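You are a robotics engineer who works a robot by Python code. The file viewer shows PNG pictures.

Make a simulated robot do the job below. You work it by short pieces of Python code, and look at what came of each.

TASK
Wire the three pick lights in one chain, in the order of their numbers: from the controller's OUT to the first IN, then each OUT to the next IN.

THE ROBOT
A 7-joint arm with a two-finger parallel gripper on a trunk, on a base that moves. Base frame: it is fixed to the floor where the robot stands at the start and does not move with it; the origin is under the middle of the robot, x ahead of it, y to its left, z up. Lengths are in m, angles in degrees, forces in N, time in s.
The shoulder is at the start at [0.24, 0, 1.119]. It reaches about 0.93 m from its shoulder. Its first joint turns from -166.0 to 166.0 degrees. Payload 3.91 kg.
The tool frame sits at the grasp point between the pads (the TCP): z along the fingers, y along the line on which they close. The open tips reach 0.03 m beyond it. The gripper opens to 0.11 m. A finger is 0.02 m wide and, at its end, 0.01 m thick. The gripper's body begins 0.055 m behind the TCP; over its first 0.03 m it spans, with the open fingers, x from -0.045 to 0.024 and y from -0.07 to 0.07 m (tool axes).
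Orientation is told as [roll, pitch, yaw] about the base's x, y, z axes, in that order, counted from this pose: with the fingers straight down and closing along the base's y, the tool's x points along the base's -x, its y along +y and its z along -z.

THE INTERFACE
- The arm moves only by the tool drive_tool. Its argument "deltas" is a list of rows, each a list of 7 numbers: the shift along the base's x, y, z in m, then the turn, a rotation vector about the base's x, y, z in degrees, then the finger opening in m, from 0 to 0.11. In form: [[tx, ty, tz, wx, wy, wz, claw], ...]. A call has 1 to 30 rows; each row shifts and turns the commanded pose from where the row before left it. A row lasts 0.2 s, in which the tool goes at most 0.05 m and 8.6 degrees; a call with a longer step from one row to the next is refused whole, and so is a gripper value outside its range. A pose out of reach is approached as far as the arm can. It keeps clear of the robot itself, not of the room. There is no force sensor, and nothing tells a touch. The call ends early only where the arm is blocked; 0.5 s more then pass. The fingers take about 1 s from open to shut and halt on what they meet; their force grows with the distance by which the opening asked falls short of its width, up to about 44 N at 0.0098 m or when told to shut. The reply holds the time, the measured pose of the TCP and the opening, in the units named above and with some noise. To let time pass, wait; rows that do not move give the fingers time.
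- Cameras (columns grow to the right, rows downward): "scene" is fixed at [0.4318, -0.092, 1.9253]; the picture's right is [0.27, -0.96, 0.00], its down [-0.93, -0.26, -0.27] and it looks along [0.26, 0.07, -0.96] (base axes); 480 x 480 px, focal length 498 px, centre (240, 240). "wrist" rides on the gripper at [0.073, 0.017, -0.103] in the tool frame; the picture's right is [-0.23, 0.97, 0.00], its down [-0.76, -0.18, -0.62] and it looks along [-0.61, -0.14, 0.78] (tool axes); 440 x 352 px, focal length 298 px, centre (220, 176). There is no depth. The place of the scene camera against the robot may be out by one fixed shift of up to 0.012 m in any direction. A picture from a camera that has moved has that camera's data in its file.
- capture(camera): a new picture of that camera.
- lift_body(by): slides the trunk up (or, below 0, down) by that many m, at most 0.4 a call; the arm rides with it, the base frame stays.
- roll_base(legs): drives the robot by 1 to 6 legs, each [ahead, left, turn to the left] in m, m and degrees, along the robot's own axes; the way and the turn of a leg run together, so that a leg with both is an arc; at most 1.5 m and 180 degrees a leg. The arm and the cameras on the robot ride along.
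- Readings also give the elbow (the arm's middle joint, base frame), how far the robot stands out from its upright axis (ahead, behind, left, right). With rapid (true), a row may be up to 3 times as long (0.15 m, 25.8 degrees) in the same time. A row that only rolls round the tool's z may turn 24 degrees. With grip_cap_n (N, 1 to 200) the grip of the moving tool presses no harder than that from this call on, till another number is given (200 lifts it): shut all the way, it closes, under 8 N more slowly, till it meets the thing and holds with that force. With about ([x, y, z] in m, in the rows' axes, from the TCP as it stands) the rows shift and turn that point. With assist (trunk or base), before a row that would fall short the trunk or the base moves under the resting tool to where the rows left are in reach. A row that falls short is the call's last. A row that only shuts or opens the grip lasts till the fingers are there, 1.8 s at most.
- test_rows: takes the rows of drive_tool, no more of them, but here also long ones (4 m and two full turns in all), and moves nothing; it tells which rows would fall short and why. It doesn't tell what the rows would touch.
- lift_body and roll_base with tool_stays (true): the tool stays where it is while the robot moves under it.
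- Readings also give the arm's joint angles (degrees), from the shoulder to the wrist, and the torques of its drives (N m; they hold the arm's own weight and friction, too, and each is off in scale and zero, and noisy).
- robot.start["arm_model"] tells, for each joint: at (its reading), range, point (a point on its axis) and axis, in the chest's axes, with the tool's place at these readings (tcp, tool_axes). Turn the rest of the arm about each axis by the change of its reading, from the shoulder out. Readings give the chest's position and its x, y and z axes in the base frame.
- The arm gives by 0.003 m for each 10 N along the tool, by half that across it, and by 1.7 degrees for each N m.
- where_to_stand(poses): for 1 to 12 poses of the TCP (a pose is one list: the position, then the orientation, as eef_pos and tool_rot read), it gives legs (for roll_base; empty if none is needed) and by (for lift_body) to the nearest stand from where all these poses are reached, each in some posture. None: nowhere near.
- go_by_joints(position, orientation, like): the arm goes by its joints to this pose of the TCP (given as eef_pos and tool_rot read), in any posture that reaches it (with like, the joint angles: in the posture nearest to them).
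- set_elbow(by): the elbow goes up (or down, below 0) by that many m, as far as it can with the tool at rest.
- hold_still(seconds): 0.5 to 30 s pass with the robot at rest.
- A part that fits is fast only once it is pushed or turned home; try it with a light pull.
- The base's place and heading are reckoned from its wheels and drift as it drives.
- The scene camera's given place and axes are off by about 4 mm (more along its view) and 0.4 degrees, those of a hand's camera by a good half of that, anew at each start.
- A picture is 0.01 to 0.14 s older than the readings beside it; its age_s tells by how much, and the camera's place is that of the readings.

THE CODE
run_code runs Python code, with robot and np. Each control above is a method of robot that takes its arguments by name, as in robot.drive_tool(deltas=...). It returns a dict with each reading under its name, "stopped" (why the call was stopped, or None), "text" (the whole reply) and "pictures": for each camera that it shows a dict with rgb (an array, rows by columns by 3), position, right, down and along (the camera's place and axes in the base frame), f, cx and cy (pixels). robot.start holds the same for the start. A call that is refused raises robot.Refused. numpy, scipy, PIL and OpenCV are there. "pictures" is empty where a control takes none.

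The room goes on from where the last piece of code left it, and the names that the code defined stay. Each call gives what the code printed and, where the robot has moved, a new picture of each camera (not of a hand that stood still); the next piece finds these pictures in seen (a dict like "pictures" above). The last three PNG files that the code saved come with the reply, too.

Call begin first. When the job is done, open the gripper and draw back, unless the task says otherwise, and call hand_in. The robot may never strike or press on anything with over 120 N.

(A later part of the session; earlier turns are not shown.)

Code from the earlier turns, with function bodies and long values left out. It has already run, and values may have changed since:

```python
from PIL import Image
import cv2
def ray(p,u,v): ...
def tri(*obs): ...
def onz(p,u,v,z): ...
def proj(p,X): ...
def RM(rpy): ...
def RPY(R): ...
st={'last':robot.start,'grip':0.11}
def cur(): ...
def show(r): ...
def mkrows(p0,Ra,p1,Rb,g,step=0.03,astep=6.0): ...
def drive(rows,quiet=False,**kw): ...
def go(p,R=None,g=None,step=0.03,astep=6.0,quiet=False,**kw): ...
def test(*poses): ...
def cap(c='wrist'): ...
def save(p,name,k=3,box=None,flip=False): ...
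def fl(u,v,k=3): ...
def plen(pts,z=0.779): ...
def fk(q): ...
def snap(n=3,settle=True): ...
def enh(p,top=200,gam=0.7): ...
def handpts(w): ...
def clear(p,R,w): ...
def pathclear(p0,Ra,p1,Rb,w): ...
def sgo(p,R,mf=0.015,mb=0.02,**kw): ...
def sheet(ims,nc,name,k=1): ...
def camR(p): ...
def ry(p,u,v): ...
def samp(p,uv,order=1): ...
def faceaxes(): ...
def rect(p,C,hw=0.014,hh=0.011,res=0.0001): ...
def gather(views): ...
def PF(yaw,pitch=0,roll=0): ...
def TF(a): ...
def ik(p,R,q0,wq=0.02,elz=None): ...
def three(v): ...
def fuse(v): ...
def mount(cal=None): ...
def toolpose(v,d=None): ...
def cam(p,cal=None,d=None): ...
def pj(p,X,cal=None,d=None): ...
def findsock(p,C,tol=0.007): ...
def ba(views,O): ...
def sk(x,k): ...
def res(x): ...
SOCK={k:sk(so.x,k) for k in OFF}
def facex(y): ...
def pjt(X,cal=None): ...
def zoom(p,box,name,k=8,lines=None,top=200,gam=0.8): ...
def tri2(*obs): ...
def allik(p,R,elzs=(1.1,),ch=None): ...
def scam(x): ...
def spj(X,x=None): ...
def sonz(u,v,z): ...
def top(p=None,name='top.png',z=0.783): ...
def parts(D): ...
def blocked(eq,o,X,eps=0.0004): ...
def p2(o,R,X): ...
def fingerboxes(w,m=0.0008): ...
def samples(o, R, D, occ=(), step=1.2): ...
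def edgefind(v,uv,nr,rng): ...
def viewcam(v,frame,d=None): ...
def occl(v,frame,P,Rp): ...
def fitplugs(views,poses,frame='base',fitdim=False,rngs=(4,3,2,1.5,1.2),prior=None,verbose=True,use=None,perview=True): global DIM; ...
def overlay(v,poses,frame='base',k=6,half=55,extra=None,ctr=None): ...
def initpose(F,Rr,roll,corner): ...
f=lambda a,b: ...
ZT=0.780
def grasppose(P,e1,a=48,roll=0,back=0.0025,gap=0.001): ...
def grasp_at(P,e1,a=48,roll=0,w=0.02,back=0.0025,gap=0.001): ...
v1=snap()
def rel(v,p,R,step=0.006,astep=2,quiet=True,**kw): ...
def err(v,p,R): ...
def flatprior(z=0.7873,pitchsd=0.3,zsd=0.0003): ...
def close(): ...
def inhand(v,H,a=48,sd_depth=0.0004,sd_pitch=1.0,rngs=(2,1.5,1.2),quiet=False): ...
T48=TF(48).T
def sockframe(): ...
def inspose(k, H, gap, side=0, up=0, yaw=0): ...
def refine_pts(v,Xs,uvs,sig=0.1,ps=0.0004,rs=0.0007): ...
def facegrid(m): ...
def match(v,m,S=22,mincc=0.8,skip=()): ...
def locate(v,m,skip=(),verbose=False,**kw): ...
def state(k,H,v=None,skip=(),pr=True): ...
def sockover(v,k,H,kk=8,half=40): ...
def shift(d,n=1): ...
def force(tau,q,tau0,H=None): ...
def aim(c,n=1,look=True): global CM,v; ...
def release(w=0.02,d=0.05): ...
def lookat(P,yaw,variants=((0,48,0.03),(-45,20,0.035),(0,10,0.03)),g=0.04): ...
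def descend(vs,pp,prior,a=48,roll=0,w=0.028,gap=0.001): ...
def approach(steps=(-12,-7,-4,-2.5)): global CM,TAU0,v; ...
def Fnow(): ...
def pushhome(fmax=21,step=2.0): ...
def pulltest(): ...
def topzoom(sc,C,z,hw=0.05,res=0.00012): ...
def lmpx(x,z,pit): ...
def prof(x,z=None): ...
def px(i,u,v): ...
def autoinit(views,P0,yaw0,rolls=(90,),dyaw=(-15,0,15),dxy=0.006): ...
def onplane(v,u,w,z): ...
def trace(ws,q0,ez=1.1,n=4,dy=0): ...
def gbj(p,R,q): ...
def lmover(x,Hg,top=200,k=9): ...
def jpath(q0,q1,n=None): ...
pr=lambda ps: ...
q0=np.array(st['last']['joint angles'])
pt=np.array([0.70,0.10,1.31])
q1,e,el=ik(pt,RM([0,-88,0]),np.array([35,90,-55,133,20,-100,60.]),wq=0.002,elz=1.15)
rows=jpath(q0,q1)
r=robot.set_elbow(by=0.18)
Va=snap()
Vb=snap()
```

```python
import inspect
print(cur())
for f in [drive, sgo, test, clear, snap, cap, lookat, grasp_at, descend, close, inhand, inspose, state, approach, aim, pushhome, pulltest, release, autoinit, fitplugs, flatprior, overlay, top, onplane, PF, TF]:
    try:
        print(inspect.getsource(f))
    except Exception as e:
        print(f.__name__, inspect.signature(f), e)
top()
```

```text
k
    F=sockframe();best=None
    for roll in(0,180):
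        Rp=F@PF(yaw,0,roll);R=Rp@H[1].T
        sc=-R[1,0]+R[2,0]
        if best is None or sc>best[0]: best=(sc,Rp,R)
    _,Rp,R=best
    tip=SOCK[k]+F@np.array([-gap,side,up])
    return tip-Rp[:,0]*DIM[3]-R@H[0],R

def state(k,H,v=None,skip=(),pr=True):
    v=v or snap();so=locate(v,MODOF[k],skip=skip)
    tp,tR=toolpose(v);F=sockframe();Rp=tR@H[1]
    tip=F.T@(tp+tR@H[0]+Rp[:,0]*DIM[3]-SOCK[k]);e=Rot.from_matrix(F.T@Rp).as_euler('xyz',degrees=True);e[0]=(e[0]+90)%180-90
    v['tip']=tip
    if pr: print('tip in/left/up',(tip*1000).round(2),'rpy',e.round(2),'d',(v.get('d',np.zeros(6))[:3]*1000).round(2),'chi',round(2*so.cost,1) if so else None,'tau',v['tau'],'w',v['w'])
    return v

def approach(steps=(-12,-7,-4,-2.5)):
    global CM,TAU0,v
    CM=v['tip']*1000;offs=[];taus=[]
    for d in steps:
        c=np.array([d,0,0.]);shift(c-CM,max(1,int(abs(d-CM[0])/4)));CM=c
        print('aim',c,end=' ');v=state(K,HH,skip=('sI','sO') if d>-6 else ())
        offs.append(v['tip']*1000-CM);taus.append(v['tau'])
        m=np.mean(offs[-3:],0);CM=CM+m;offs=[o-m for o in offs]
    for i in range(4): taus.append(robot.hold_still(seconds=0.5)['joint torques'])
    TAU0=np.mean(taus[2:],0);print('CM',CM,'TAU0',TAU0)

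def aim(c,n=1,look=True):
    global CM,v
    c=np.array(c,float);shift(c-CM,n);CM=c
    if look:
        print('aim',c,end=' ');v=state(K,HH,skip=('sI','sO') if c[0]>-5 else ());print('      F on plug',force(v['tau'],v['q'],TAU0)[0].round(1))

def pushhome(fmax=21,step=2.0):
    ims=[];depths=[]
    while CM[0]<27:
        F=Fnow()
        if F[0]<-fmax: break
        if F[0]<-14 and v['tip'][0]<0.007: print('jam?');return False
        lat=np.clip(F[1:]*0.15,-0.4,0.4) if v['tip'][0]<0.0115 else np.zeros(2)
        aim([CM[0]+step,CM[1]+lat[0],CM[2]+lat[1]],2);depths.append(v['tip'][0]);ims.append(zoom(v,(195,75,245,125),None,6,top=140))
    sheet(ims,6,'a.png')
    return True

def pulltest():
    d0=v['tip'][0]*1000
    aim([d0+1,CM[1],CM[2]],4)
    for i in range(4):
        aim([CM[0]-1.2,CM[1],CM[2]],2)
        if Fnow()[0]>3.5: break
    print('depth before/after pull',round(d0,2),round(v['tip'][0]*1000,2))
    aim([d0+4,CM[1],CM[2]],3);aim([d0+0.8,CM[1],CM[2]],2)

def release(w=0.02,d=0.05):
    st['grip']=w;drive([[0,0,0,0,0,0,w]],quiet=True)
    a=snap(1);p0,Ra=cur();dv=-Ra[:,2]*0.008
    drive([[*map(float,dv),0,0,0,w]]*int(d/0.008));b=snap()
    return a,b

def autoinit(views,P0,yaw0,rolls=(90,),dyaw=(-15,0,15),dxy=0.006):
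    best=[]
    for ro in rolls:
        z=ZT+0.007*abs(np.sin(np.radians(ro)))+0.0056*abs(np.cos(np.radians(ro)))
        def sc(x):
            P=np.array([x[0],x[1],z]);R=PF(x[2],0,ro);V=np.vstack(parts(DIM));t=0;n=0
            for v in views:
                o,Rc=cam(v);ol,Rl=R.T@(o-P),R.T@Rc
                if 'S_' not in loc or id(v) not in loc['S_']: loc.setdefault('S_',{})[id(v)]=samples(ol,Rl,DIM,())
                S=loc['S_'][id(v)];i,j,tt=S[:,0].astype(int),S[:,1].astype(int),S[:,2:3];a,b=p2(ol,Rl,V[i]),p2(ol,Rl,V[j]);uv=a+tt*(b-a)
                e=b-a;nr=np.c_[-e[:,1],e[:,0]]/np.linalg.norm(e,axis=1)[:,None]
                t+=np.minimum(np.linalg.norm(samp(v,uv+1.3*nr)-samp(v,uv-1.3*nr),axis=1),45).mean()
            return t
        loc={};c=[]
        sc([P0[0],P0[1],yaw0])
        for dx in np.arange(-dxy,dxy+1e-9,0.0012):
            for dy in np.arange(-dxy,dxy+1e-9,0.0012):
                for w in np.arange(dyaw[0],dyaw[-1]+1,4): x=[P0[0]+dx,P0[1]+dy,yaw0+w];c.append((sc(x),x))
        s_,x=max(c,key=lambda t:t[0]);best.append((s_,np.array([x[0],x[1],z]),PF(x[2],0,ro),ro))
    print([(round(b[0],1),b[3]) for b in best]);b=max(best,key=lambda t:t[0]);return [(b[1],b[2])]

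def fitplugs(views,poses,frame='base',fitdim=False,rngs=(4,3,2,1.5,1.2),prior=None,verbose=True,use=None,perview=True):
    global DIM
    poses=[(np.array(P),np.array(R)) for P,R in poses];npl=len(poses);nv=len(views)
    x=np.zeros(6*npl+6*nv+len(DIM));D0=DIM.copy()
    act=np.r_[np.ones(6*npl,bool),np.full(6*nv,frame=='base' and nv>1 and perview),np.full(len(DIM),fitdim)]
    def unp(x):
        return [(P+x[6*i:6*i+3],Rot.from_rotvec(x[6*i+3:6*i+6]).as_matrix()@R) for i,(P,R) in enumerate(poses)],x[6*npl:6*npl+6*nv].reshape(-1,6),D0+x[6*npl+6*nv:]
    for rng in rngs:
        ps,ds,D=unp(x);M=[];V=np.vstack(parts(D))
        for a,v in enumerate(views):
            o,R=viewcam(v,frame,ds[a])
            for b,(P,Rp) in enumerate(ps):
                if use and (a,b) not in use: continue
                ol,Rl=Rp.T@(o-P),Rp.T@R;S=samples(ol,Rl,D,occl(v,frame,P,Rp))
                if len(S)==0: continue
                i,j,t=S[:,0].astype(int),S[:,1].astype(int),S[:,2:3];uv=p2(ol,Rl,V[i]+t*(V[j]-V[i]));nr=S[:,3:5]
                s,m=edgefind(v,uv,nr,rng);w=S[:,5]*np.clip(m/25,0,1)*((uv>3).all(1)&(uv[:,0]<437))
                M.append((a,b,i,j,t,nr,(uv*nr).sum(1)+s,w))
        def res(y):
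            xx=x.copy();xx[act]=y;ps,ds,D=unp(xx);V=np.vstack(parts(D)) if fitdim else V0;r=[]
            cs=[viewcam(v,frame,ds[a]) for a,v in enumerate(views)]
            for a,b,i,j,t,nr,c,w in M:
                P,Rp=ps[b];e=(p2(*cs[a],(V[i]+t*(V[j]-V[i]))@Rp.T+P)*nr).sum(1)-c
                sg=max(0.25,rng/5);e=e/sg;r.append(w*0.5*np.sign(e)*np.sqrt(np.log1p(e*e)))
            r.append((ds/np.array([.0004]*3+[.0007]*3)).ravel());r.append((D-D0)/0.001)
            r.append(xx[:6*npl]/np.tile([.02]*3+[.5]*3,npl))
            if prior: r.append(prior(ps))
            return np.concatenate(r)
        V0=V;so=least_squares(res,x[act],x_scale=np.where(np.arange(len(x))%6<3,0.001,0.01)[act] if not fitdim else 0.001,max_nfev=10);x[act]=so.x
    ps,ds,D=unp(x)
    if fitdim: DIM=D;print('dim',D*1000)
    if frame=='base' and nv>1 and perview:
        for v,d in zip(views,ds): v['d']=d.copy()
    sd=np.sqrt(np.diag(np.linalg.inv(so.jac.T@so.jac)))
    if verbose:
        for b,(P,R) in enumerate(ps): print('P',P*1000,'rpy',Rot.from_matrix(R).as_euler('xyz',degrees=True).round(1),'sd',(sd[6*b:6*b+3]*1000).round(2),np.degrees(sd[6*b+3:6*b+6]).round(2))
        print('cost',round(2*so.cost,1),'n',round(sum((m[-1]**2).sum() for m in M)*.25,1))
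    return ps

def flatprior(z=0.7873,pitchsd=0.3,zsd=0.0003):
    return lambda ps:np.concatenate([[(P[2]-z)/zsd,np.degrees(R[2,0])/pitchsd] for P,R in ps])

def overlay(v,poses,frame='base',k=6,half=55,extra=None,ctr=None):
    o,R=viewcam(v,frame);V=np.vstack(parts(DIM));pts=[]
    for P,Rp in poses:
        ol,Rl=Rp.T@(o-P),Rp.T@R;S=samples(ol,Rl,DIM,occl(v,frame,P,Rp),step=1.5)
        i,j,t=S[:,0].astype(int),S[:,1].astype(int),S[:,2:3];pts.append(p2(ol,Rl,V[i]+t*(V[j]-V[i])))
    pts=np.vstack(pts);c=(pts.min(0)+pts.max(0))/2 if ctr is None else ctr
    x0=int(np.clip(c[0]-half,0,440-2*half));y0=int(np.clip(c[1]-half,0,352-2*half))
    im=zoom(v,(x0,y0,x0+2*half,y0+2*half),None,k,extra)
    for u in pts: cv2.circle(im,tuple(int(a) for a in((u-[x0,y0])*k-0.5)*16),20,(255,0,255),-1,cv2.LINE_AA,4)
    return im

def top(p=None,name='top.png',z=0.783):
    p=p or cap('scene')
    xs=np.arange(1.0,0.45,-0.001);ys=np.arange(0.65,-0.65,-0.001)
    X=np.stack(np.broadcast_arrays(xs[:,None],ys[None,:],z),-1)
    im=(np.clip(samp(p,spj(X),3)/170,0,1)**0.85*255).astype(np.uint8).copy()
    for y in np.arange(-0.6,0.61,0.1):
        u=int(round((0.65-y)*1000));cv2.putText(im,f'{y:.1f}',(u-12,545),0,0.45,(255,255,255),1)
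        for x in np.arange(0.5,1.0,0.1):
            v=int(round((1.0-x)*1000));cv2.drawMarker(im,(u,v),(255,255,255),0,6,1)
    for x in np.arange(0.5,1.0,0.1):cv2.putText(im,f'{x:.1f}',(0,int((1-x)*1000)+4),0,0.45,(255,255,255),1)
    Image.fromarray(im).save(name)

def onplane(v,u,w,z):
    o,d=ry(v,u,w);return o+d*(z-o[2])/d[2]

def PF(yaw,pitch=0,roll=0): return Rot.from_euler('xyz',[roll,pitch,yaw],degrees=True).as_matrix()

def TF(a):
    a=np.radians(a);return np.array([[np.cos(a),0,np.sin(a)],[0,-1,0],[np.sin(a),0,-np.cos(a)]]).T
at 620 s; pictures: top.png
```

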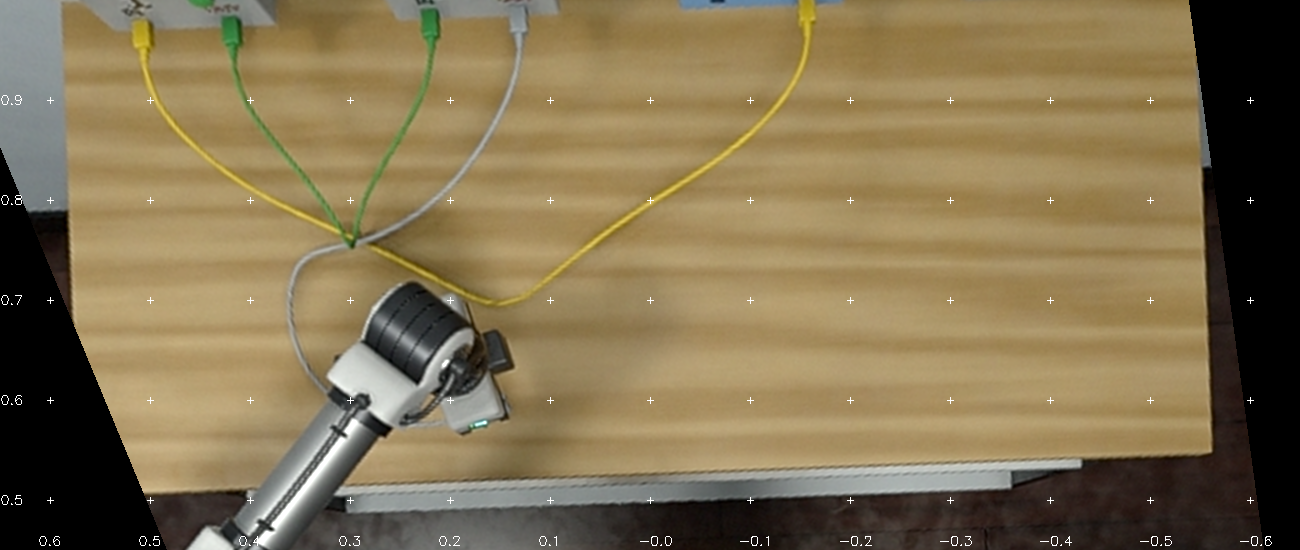

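```python
print(cur())
print(Va.keys())
print(SOCK)
```

```text
(array([0.6098, 0.1596, 0.8395]), array([[-0.3469,  0.9379,  0.0016],
       [ 0.9379,  0.3469,  0.0006],
       [ 0.    ,  0.0017, -1.    ]]))
dict_keys(['position', 'right', 'down', 'along', 'f', 'cx', 'cy', 'age_s', 'rgb', 'av', 'eef', 'rot', 'q', 'w', 'tau', 'chest'])
{'1in': array([0.9252, 0.4505, 0.8937]), '1out': array([0.9282, 0.3706, 0.8937]), '2in': array([0.9349, 0.1907, 0.8937]), '2out': array([0.9378, 0.1107, 0.8937]), 'net': array([ 0.9445, -0.0691,  0.8937]), 'cout': array([ 0.9475, -0.1491,  0.8937]), '3in': array([ 0.9542, -0.329 ,  0.8937]), '3out': array([ 0.9572, -0.4089,  0.8937])}
at 620 s; pictures: none, as the robot has not moved
```

```python
im=np.hstack([cv2.resize(np.clip(Va['rgb'].astype(float)*1.4,0,255).astype(np.uint8),None,fx=2,fy=2,interpolation=cv2.INTER_CUBIC),cv2.resize(np.clip(Vb['rgb'].astype(float)*1.4,0,255).astype(np.uint8),None,fx=2,fy=2,interpolation=cv2.INTER_CUBIC)])
Image.fromarray(im).save('a.png')
s=cap('scene')
Image.fromarray(cv2.resize(np.clip(s['rgb'].astype(float)*1.4,0,255).astype(np.uint8),None,fx=2,fy=2,interpolation=cv2.INTER_CUBIC)).save('b.png')
```

```text
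at 620 s; pictures: a.png, b.png
```

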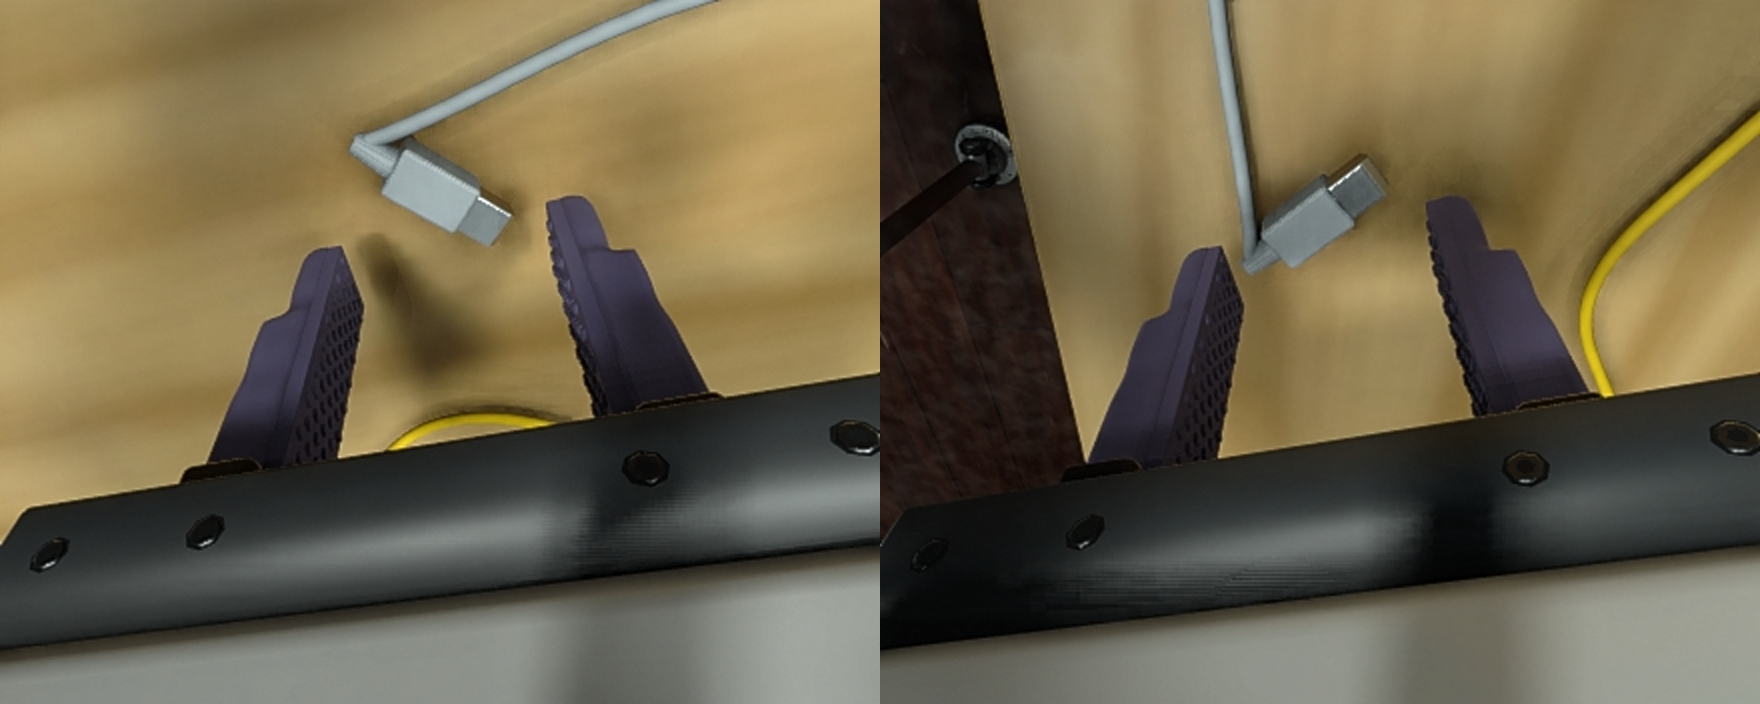

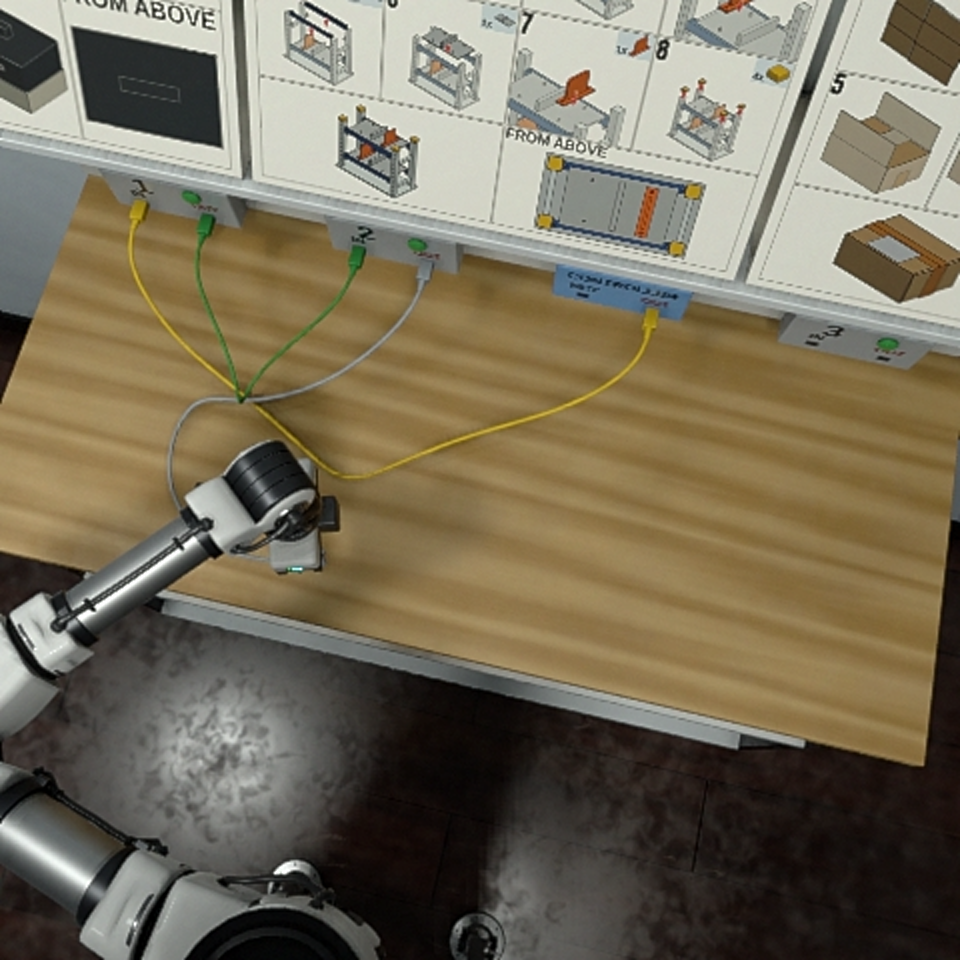

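```python
pp=autoinit([Va,Vb],(0.615,0.163),42,rolls=(0,),dyaw=(-15,0,15),dxy=0.008)
prF=flatprior(0.7858,1.5,0.0005)
pp=fitplugs([Va,Vb],pp,prior=prF)
sheet([overlay(Va,pp),overlay(Vb,pp)],2,'a.png')
P,Rp=pp[0]
for nm,u,w in [('bootend',355/2,147/2),('c1',410/2,123/2),('c2',480/2,92/2),('c3',600/2,35/2)]:
    X=onplane(Va,u,w,0.783);print(nm,X,(Rp.T@(X-P)*1000).round(1))
q=np.array(st['last']['joint angles']);print(q)
y0=np.degrees(np.arctan2(Rp[1,0],Rp[0,0]))
ws=[cur(),(np.array([0.61,0.16,0.84]),RM([0,0,-105])),(np.array([0.61,0.16,0.84]),PF(y0)@TF(0)),(np.array([0.61,0.16,0.811]),PF(y0)@TF(0)),(np.array([0.70,-0.10,0.83]),PF(-10)@TF(0)),(np.array([0.68,-0.10,0.81]),PF(-10)@TF(48))]
Q,E=trace(ws,q,n=2);print(Q.round(0),E)
```

```text
[(np.float64(62.0), 0)]
P [613.2097 165.3987 785.5793] rpy [-0.6  0.5 45.3] sd [0.32 0.32 0.42] [1.05 1.   0.45]
cost 14.5 n 21.3
bootend [0.591  0.1396 0.783 ] [-33.9  -2.3  -2.9]
c1 [0.5883 0.1558 0.783 ] [-24.4  11.   -2.7]
c2 [0.5848 0.1752 0.783 ] [-13.   27.1  -2.4]
c3 [0.5785 0.2058 0.783 ] [ 4.3 53.1 -2. ]
[-85.2  81.7  97.4 122.2 -78.8 -88.1  32. ]
[[-84.  88. 101. 122. -82. -82.  31.]
 [-84.  88. 101. 122. -82. -82.  49.]
 [-84.  88. 101. 122. -83. -82.  66.]
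 [-84.  88. 101. 122. -83. -82.  81.]
 [-84.  88. 101. 122. -83. -82.  96.]
 [-84.  88. 103. 122. -81. -80.  96.]
 [-83.  88. 106. 121. -80. -77.  96.]
 [-63.  88. 104. 119. -82. -79. 106.]
 [-42.  88. 101. 108. -85. -80. 123.]
 [-49.  89. 108. 125. -54. -69. 105.]
 [-49.  90. 123. 134. -14. -68.  79.]] 0.0039305699219131865
at 620 s; pictures: a.png
```

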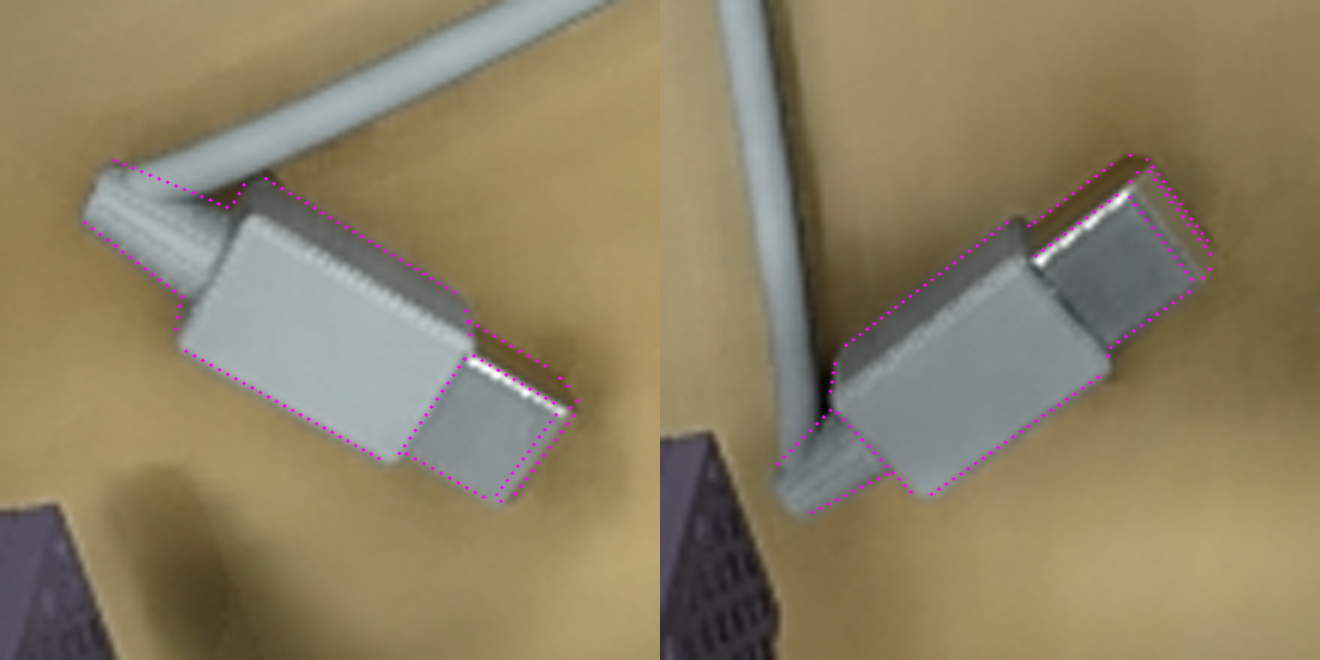

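```python
P,Rp=pp[0];y0=np.degrees(np.arctan2(Rp[1,0],Rp[0,0]))
gR=PF(y0)@TF(0);gp=P+Rp[:,0]*(-0.003);gp[2]=ZT+0.03+0.0012
st['grip']=0.025
sgo(gp+[0,0,0.025],gR,quiet=True);v=snap();vs=[Va,Vb,v];print(v['q'])
pp=fitplugs(vs,pp,prior=prF,rngs=(3,2,1.5,1.2))
P,Rp=pp[0];gp=P+Rp[:,0]*(-0.003);gp[2]=ZT+0.03+0.0012
rel(v,gp+[0,0,0.012],gR);v=snap();vs.append(v);pp=fitplugs(vs,pp,prior=prF,rngs=(3,2,1.5,1.2))
P,Rp=pp[0];gp=P+Rp[:,0]*(-0.003);gp[2]=ZT+0.03+0.0012
err(v,gp,gR)
overlay_im=overlay(v,pp,half=70,k=5);Image.fromarray(overlay_im).save('a.png')
```

```text
[-84.8, 86.3, 99.9, 121.7, -81.4, -83.5, 97.1]
P [613.0975 165.5568 785.5768] rpy [ 0.7  0.1 45.5] sd [0.25 0.27 0.37] [0.59 0.63 0.22]
cost 31.0 n 37.9
P [613.0475 165.5676 785.5059] rpy [ 1.3  0.  45.6] sd [0.22 0.23 0.35] [0.54 0.55 0.18]
cost 48.9 n 52.6
err mm [ 0.63  0.27 11.22] deg [-0.13  0.27 -0.12]
at 625 s; pictures: scene, wrist, a.png
```

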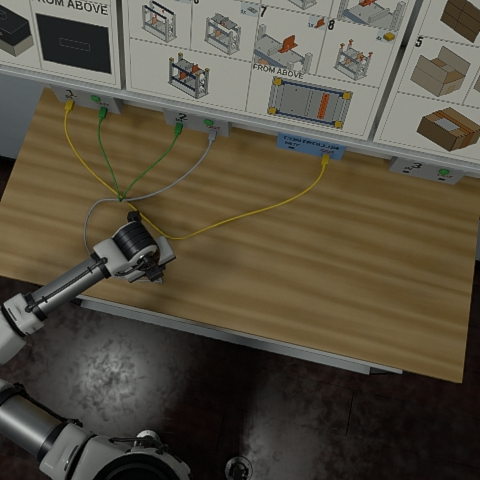

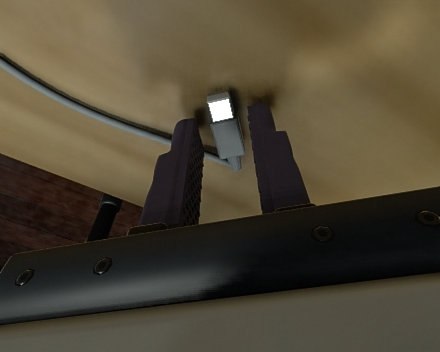

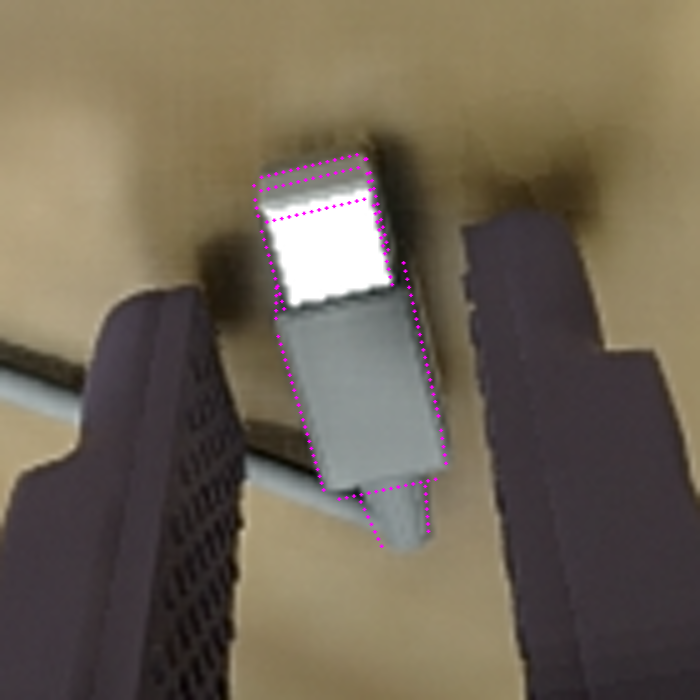

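```python
rel(v,gp+[0,0,0.0005],gR);v=snap();err(v,gp,gR);a=zoom(v,(160,50,300,190),None,4)
close();v=snap();b=zoom(v,(160,50,300,190),None,4);print(v['w'],v['tau'])
p0,Ra=cur();pgrab=p0.copy()
go(p0+[0,0,0.012],Ra,step=0.006,quiet=True);v=snap();c=zoom(v,(160,50,300,190),None,4)
sheet([a,b,c],3,'a.png');print(v['w'],v['tau'])
```

```text
err mm [-0.37 -0.57  1.02] deg [ 0.06 -0.18 -0.11]
t 628.0 pos [0.6115, 0.1632, 0.8123] rot [0.1, 0.2, -134.8] w 0.0137 stop None
   q [-84.7, 84.4, 102.6, 121.0, -78.5, -82.1, 97.1] tau [0.36, 13.23, -9.58, 1.18, 0.06, 0.03, 0.03] elbow [0.3063, 0.3495, 1.0767] chest [0.1387, -0.0002, 1.1157]
0.0137 [-0.2, 13.22, -9.64, 1.59, -0.02, 0.1, 0.02]
0.0137 [0.01, 14.07, -9.44, 1.23, 0.09, 0.01, -0.07]
at 630 s; pictures: scene, wrist, a.png
```

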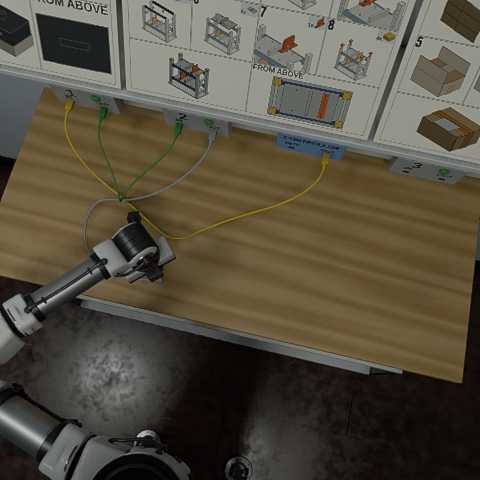

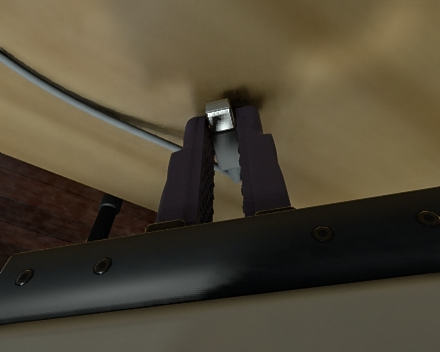

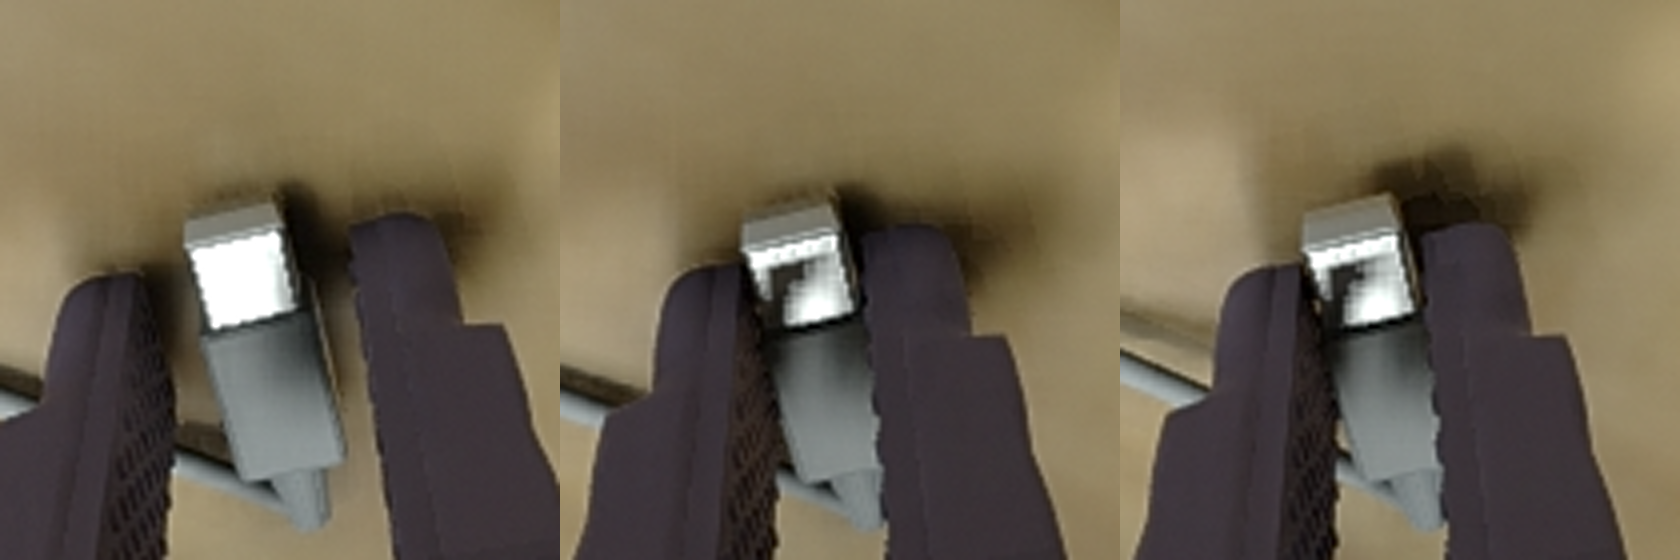

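```python
sgo([0.615,0.06,0.826],PF(0)@TF(0),step=0.012,astep=5,quiet=True);v1=snap();print(v1['q'],v1['tau'])
sgo([0.70,-0.07,0.826],PF(-30)@TF(0),step=0.012,astep=4,quiet=True);v=snap();print(v['q'],v['tau'],v['w'])
top()
```

```text
Traceback (most recent call last):
  File "code115", line 1, in <module>
    sgo([0.615,0.06,0.826],PF(0)@TF(0),step=0.012,astep=5,quiet=True);v1=snap();print(v1['q'],v1['tau'])
    ~~~^^^^^^^^^^^^^^^^^^^^^^^^^^^^^^^^^^^^^^^^^^^^^^^^^^^^^^^^^^^^^^
  File "code13", line 30, in sgo
    if c[0]<mf or c[1]<mb: raise Exception(f'clearance {c}')
                           ^^^^^^^^^^^^^^^^^^^^^^^^^^^^^^^^^
Exception: clearance [0.0146 0.0994]
at 630 s; pictures: none, as the robot has not moved
```

```python
sgo([0.615,0.06,0.826],PF(0)@TF(0),mf=0.01,step=0.012,astep=5,quiet=True);v1=snap();print(v1['q'],v1['tau'])
sgo([0.70,-0.07,0.826],PF(-30)@TF(0),mf=0.01,step=0.012,astep=4,quiet=True);v=snap();print(v['q'],v['tau'],v['w'])
top()
```

```text
[-72.4, 85.3, 103.8, 125.7, -77.8, -81.7, 124.9] [0.18, 13.67, -9.05, 1.57, -0.03, -0.04, 0.08]
[-46.5, 83.6, 99.5, 109.3, -80.6, -83.2, 146.5] [0.02, 15.23, -10.09, 1.54, 0.02, 0.04, 0.02] 0.0137
at 637 s; pictures: scene, wrist, top.png
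```

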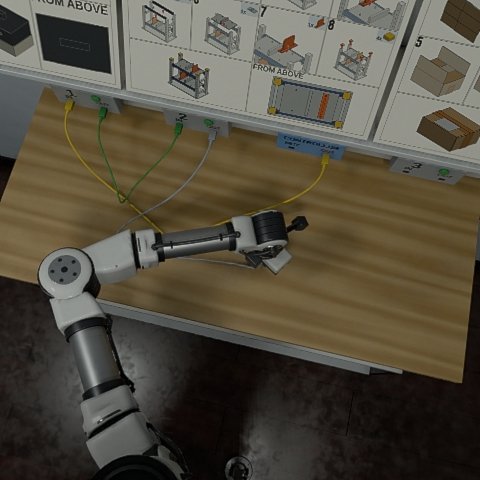

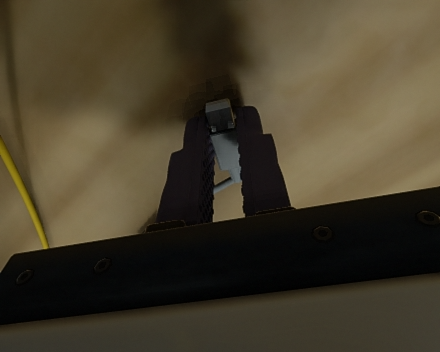

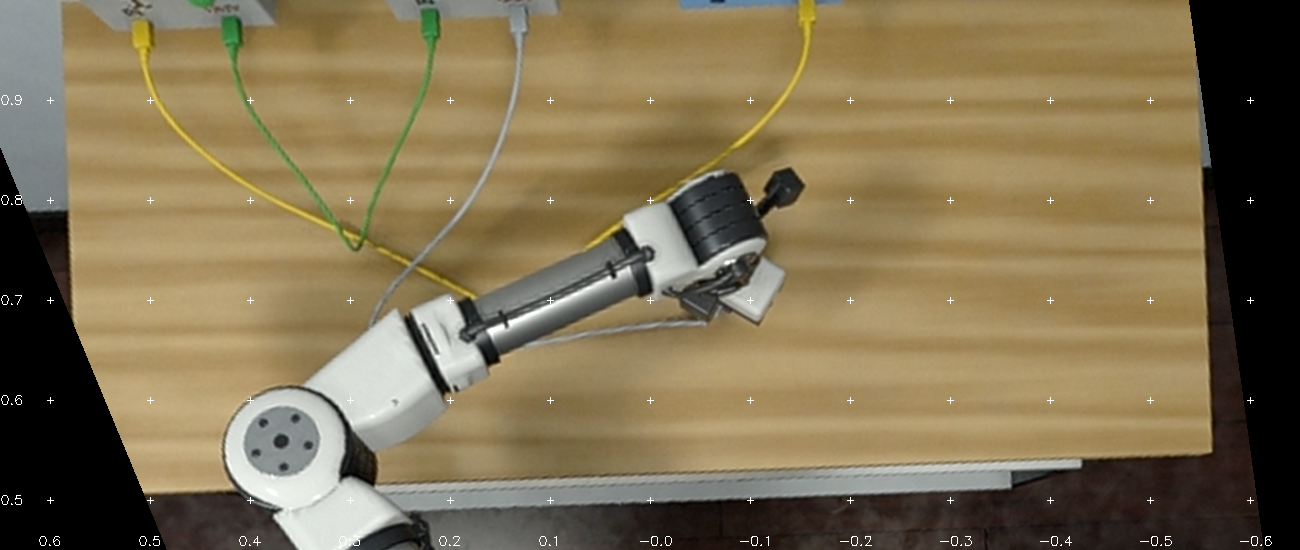

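```python
q=np.array(v['q'])
HF=(T48@np.array([0.0314,-0.0001,-0.0228]),T48@PF(0,0,0))
for (x,y,yw) in [(0.70,-0.07,-30),(0.73,-0.12,-30),(0.73,-0.12,-15),(0.74,-0.16,-20)]:
    G=PF(yw);gp_,gR_,_=grasp_at(np.array([x,y,0.7858]),G[:,0],48,0,0.028)
    ws=[cur(),(np.array([x,y,0.84]),G@TF(0)),(gp_+[0,0,0.02],gR_),(gp_,gR_),(np.array([0.78,-0.25,0.92]),inspose('3in',HF,0.025)[1]),inspose('3in',HF,0.025),inspose('3in',HF,-0.013)]
    Q,E=trace(ws,q,n=2);print(x,y,yw,E);print(Q[::2].round(0))
```

```text
0.7 -0.07 -30 0.006021210484762271
[[-46.  88. 101. 110. -84. -80. 146.]
 [-46.  88. 100. 110. -85. -82. 146.]
 [-69.  89. 119. 135. -21. -41. 111.]
 [-67.  90. 123. 134. -15. -39. 106.]
 [-22.  88.  98. 110. -37. -87.  84.]
 [ -5.  88.  97.  79. -41. -75.  94.]
 [ -2.  88.  97.  70. -42. -70.  98.]]
0.73 -0.12 -30 0.005582792798986948
[[-46.  88. 101. 110. -84. -80. 146.]
 [-37.  88.  99. 102. -86. -82. 145.]
 [-58.  89. 117. 130. -21. -45. 105.]
 [-56.  90. 121. 129. -17. -43. 100.]
 [-22.  88.  98. 110. -37. -87.  84.]
 [ -5.  88.  97.  79. -41. -75.  94.]
 [ -2.  88.  97.  70. -42. -70.  98.]]
0.73 -0.12 -15 0.00406888339821624
[[-46.  88. 101. 110. -84. -80. 146.]
 [-37.  88.  99. 102. -86. -82. 130.]
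 [-51.  89. 118. 132. -18. -62.  87.]
 [-49.  90. 121. 131. -15. -61.  84.]
 [-22.  88.  98. 110. -37. -87.  84.]
 [ -5.  88.  97.  79. -41. -75.  94.]
 [ -2.  88.  97.  70. -42. -70.  98.]]
0.74 -0.16 -20 0.004178874505842324
[[-46.  88. 101. 110. -84. -80. 146.]
 [-31.  88.  99.  97. -87. -82. 133.]
 [-46.  89. 117. 129. -20. -60.  90.]
 [-44.  90. 120. 127. -16. -58.  86.]
 [-22.  88.  98. 110. -37. -87.  84.]
 [ -5.  88.  97.  79. -41. -75.  94.]
 [ -2.  88.  97.  70. -42. -70.  98.]]
at 637 s; pictures: none, as the robot has not moved
```

```python
sgo([0.73,-0.12,0.824],PF(-30)@TF(0),mf=0.008,step=0.012,quiet=True)
v=snap();tp,tR=toolpose(v);print(tp,pgrab)
go([0.73,-0.12,pgrab[2]-0.0003],PF(-30)@TF(0),step=0.004,quiet=True);v=snap();print(toolpose(v)[0],v['tau']);a=zoom(v,(160,50,300,190),None,4,top=140)
st['grip']=0.03;drive([[0,0,0,0,0,0,0.03]],quiet=True);v=snap();b=zoom(v,(160,50,300,190),None,4,top=140)
p0,Ra=cur();go(p0+[0,0,0.03],Ra,step=0.008,quiet=True);v=snap();c=zoom(v,(160,50,300,190),None,4,top=140)
vs=[v]
sheet([a,b,c],3,'a.png')
```

```text
[ 0.7301 -0.1201  0.8244] [0.6115 0.1632 0.8123]
[ 0.731  -0.1196  0.8117] [0.4, 15.37, -9.4, 1.97, -0.25, 0.01, 0.06]
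at 643 s; pictures: scene, wrist, a.png
```

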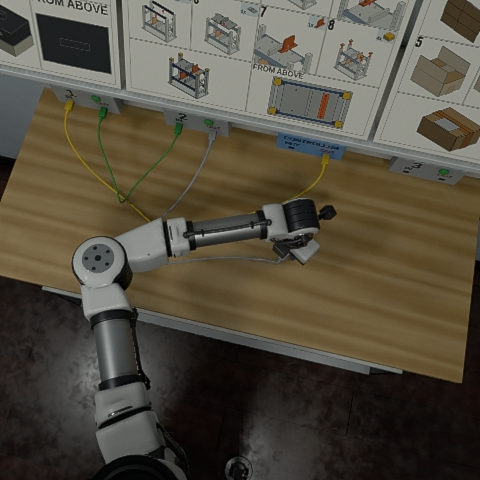

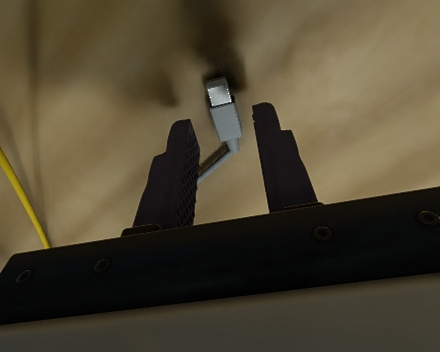

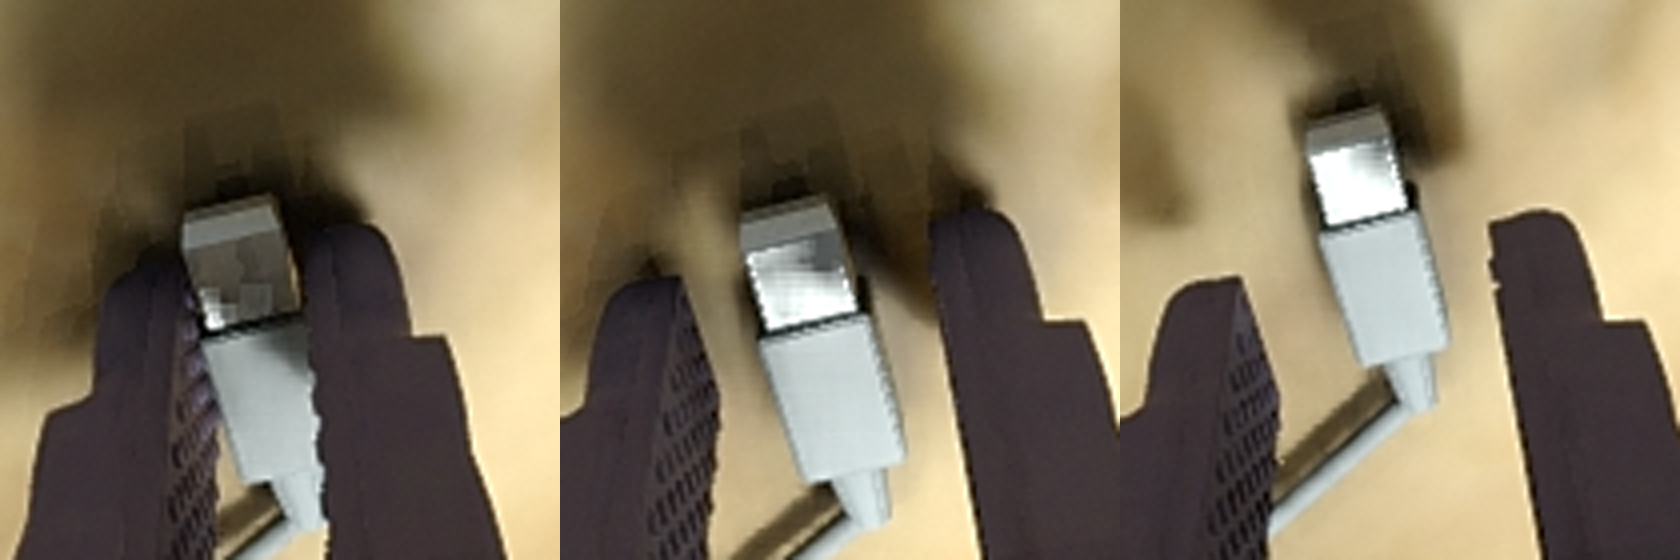

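```python
P0=np.array([0.731,-0.1196,0.7858])+PF(-30)[:,0]*0.003
vs+=lookat(P0,-30,((30,20,0.03),(0,48,0.02)),0.04)
pp=autoinit(vs,P0[:2],-30,rolls=(0,),dyaw=(-8,0,8),dxy=0.004)
prF=flatprior(0.7857,0.5,0.0004)
pp=fitplugs(vs,pp,prior=prF)
sheet([overlay(v_,pp,k=5) for v_ in vs],3,'a.png')
```

```text
[-44.2, 80.2, 99.3, 119.1, -57.0, -81.9, 101.8] [0.517, 0.2205, 1.0615]
[-63.0, 78.6, 113.0, 130.3, -25.5, -49.2, 119.8] [0.4279, 0.2945, 1.0435]
[(np.float64(104.9), 0)]
P [ 733.9591 -121.4641  785.6821] rpy [  2.6  -0.  -28.8] sd [0.25 0.24 0.32] [0.6  0.5  0.17]
cost 58.5 n 60.2
at 648 s; pictures: scene, wrist, a.png
```

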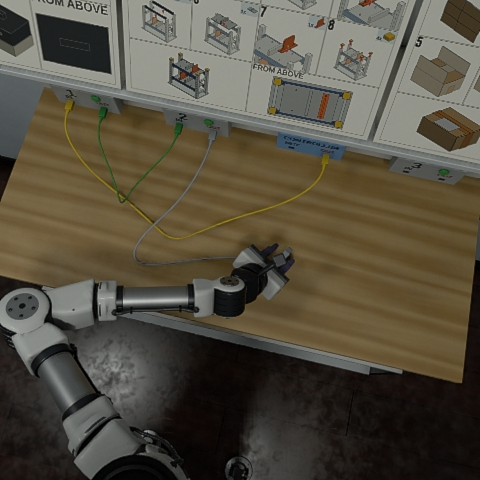

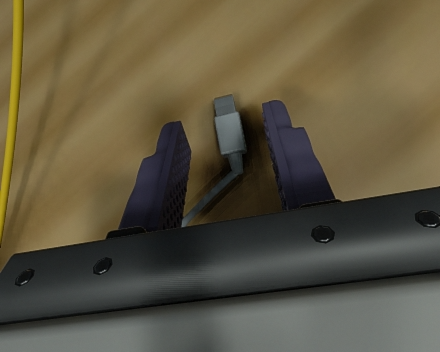

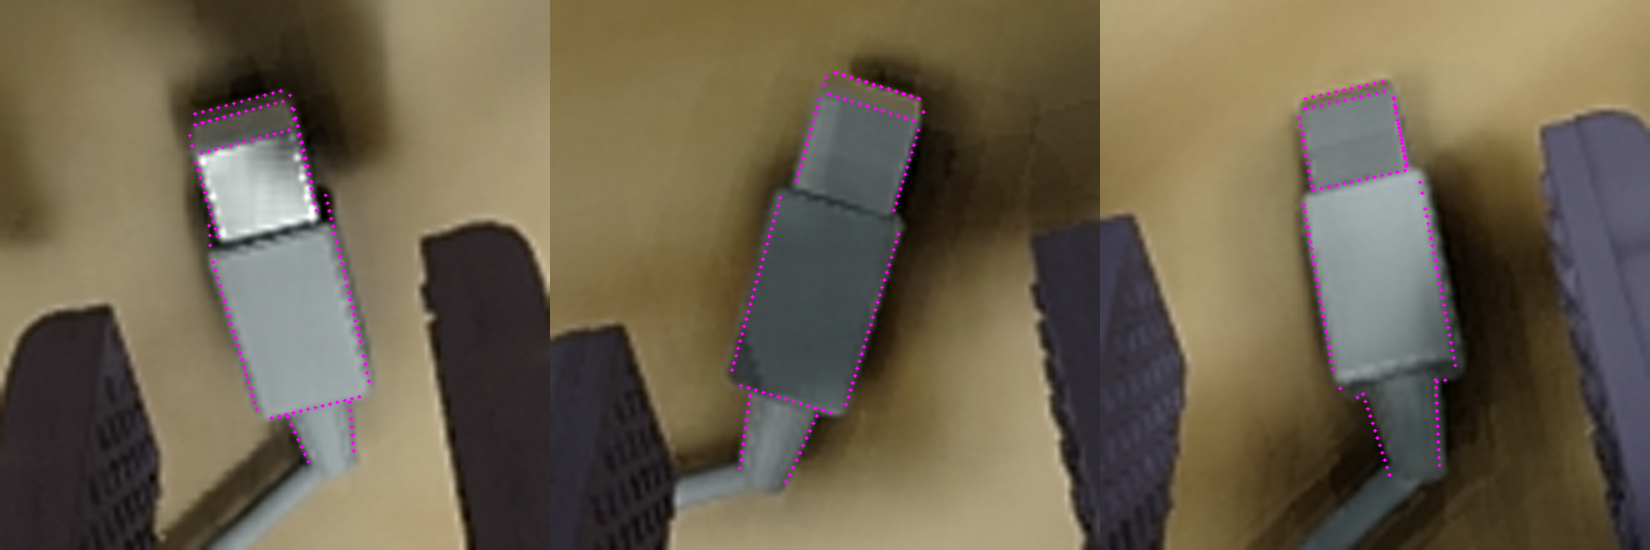

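```python
prF=lambda ps:np.concatenate([[(P[2]-0.7857)/0.0004,np.degrees(R[2,0])/0.4,np.degrees(R[2,1])/0.4] for P,R in ps])
pp=fitplugs(vs,pp,prior=prF,rngs=(2,1.5,1.2))
pp,H0=descend(vs,pp,prF,48,0,0.028)
Image.fromarray(overlay(vs[-1],pp,half=60,k=6)).save('a.png')
```

```text
P [ 733.9064 -121.5591  785.6964] rpy [  0.3   0.  -28.7] sd [0.25 0.24 0.32] [0.34 0.36 0.19]
cost 70.2 n 62.6
P [ 733.6789 -121.4251  786.0342] rpy [ -0.8  -0.1 -28.3] sd [0.2  0.18 0.28] [0.32 0.34 0.14]
cost 157.5 n 120.1
err mm [0.13 0.15 0.5 ] deg [ 0.17 -0.38 -0.03]
H grasp axes [ 31.27  -0.36 -23.11] [-1.1  0.2  0.2] [0.3, 11.73, -8.9, 3.37, 0.5, 0.47, 0.02] [-62.3, 75.2, 114.8, 128.1, -20.9, -49.8, 118.5]
at 650 s; pictures: scene, wrist, a.png
```

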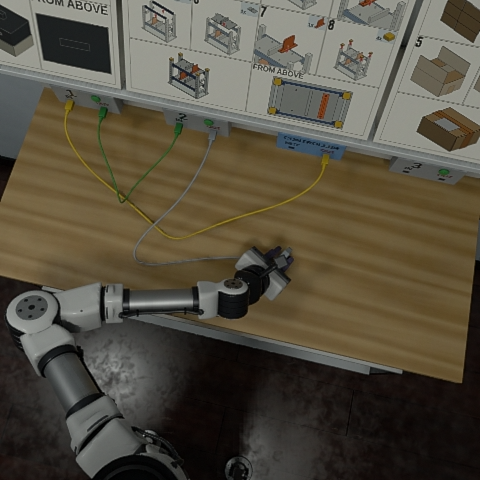

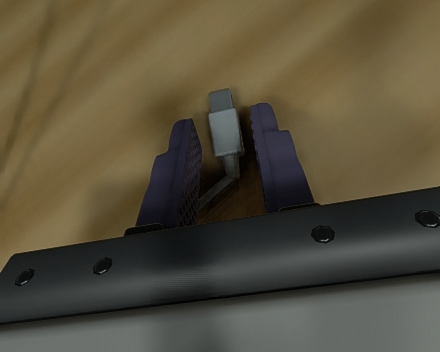

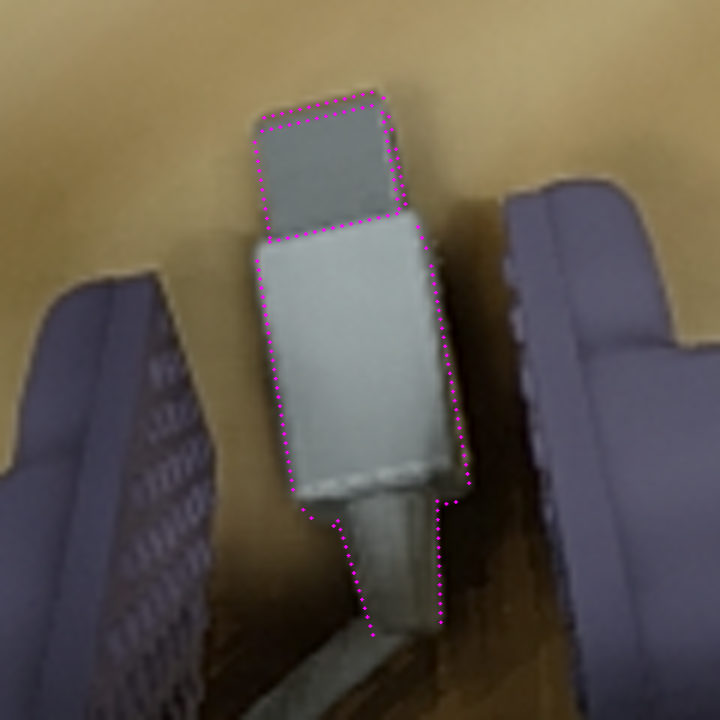

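```python
vpre=vs[-1]
close();v1=snap()
Hn=(T48@np.array([(T48.T@H0[0])[0],-0.0001,(T48.T@H0[0])[2]]),T48@PF(0,0.2,0))
H1=inhand(v1,Hn)
p0,Ra=cur();go(p0+[0,0,0.04],Ra,step=0.008,quiet=True);v2=snap();print(v2['w'],v2['tau'])
H2=inhand(v2,H1)
sheet([overlay(v1,[H1],'tool',half=50,k=7),overlay(v2,[H2],'tool',half=50,k=7)],2,'a.png')
```

```text
t 652.4 pos [0.707, -0.1056, 0.809] rot [-0.5, 48.2, 151.2] w 0.0137 stop None
   q [-62.3, 75.2, 114.8, 128.0, -20.9, -49.8, 118.5] tau [-0.31, 12.0, -8.62, 4.07, 0.49, 0.46, 0.1] elbow [0.4267, 0.2905, 1.021] chest [0.1403, -0.0002, 1.1262]
in hand (grasp axes) P [ 31.5   -0.03 -23.11] tip [ 44.55  -0.02 -22.94] rpy [ 0.08 -0.72  0.06]
0.0137 [0.19, 11.8, -9.07, 2.81, 0.59, 0.44, 0.05]
in hand (grasp axes) P [ 31.5   -0.19 -23.17] tip [ 44.55  -0.13 -22.87] rpy [ 0.04 -1.29  0.24]
at 655 s; pictures: scene, wrist, a.png
```

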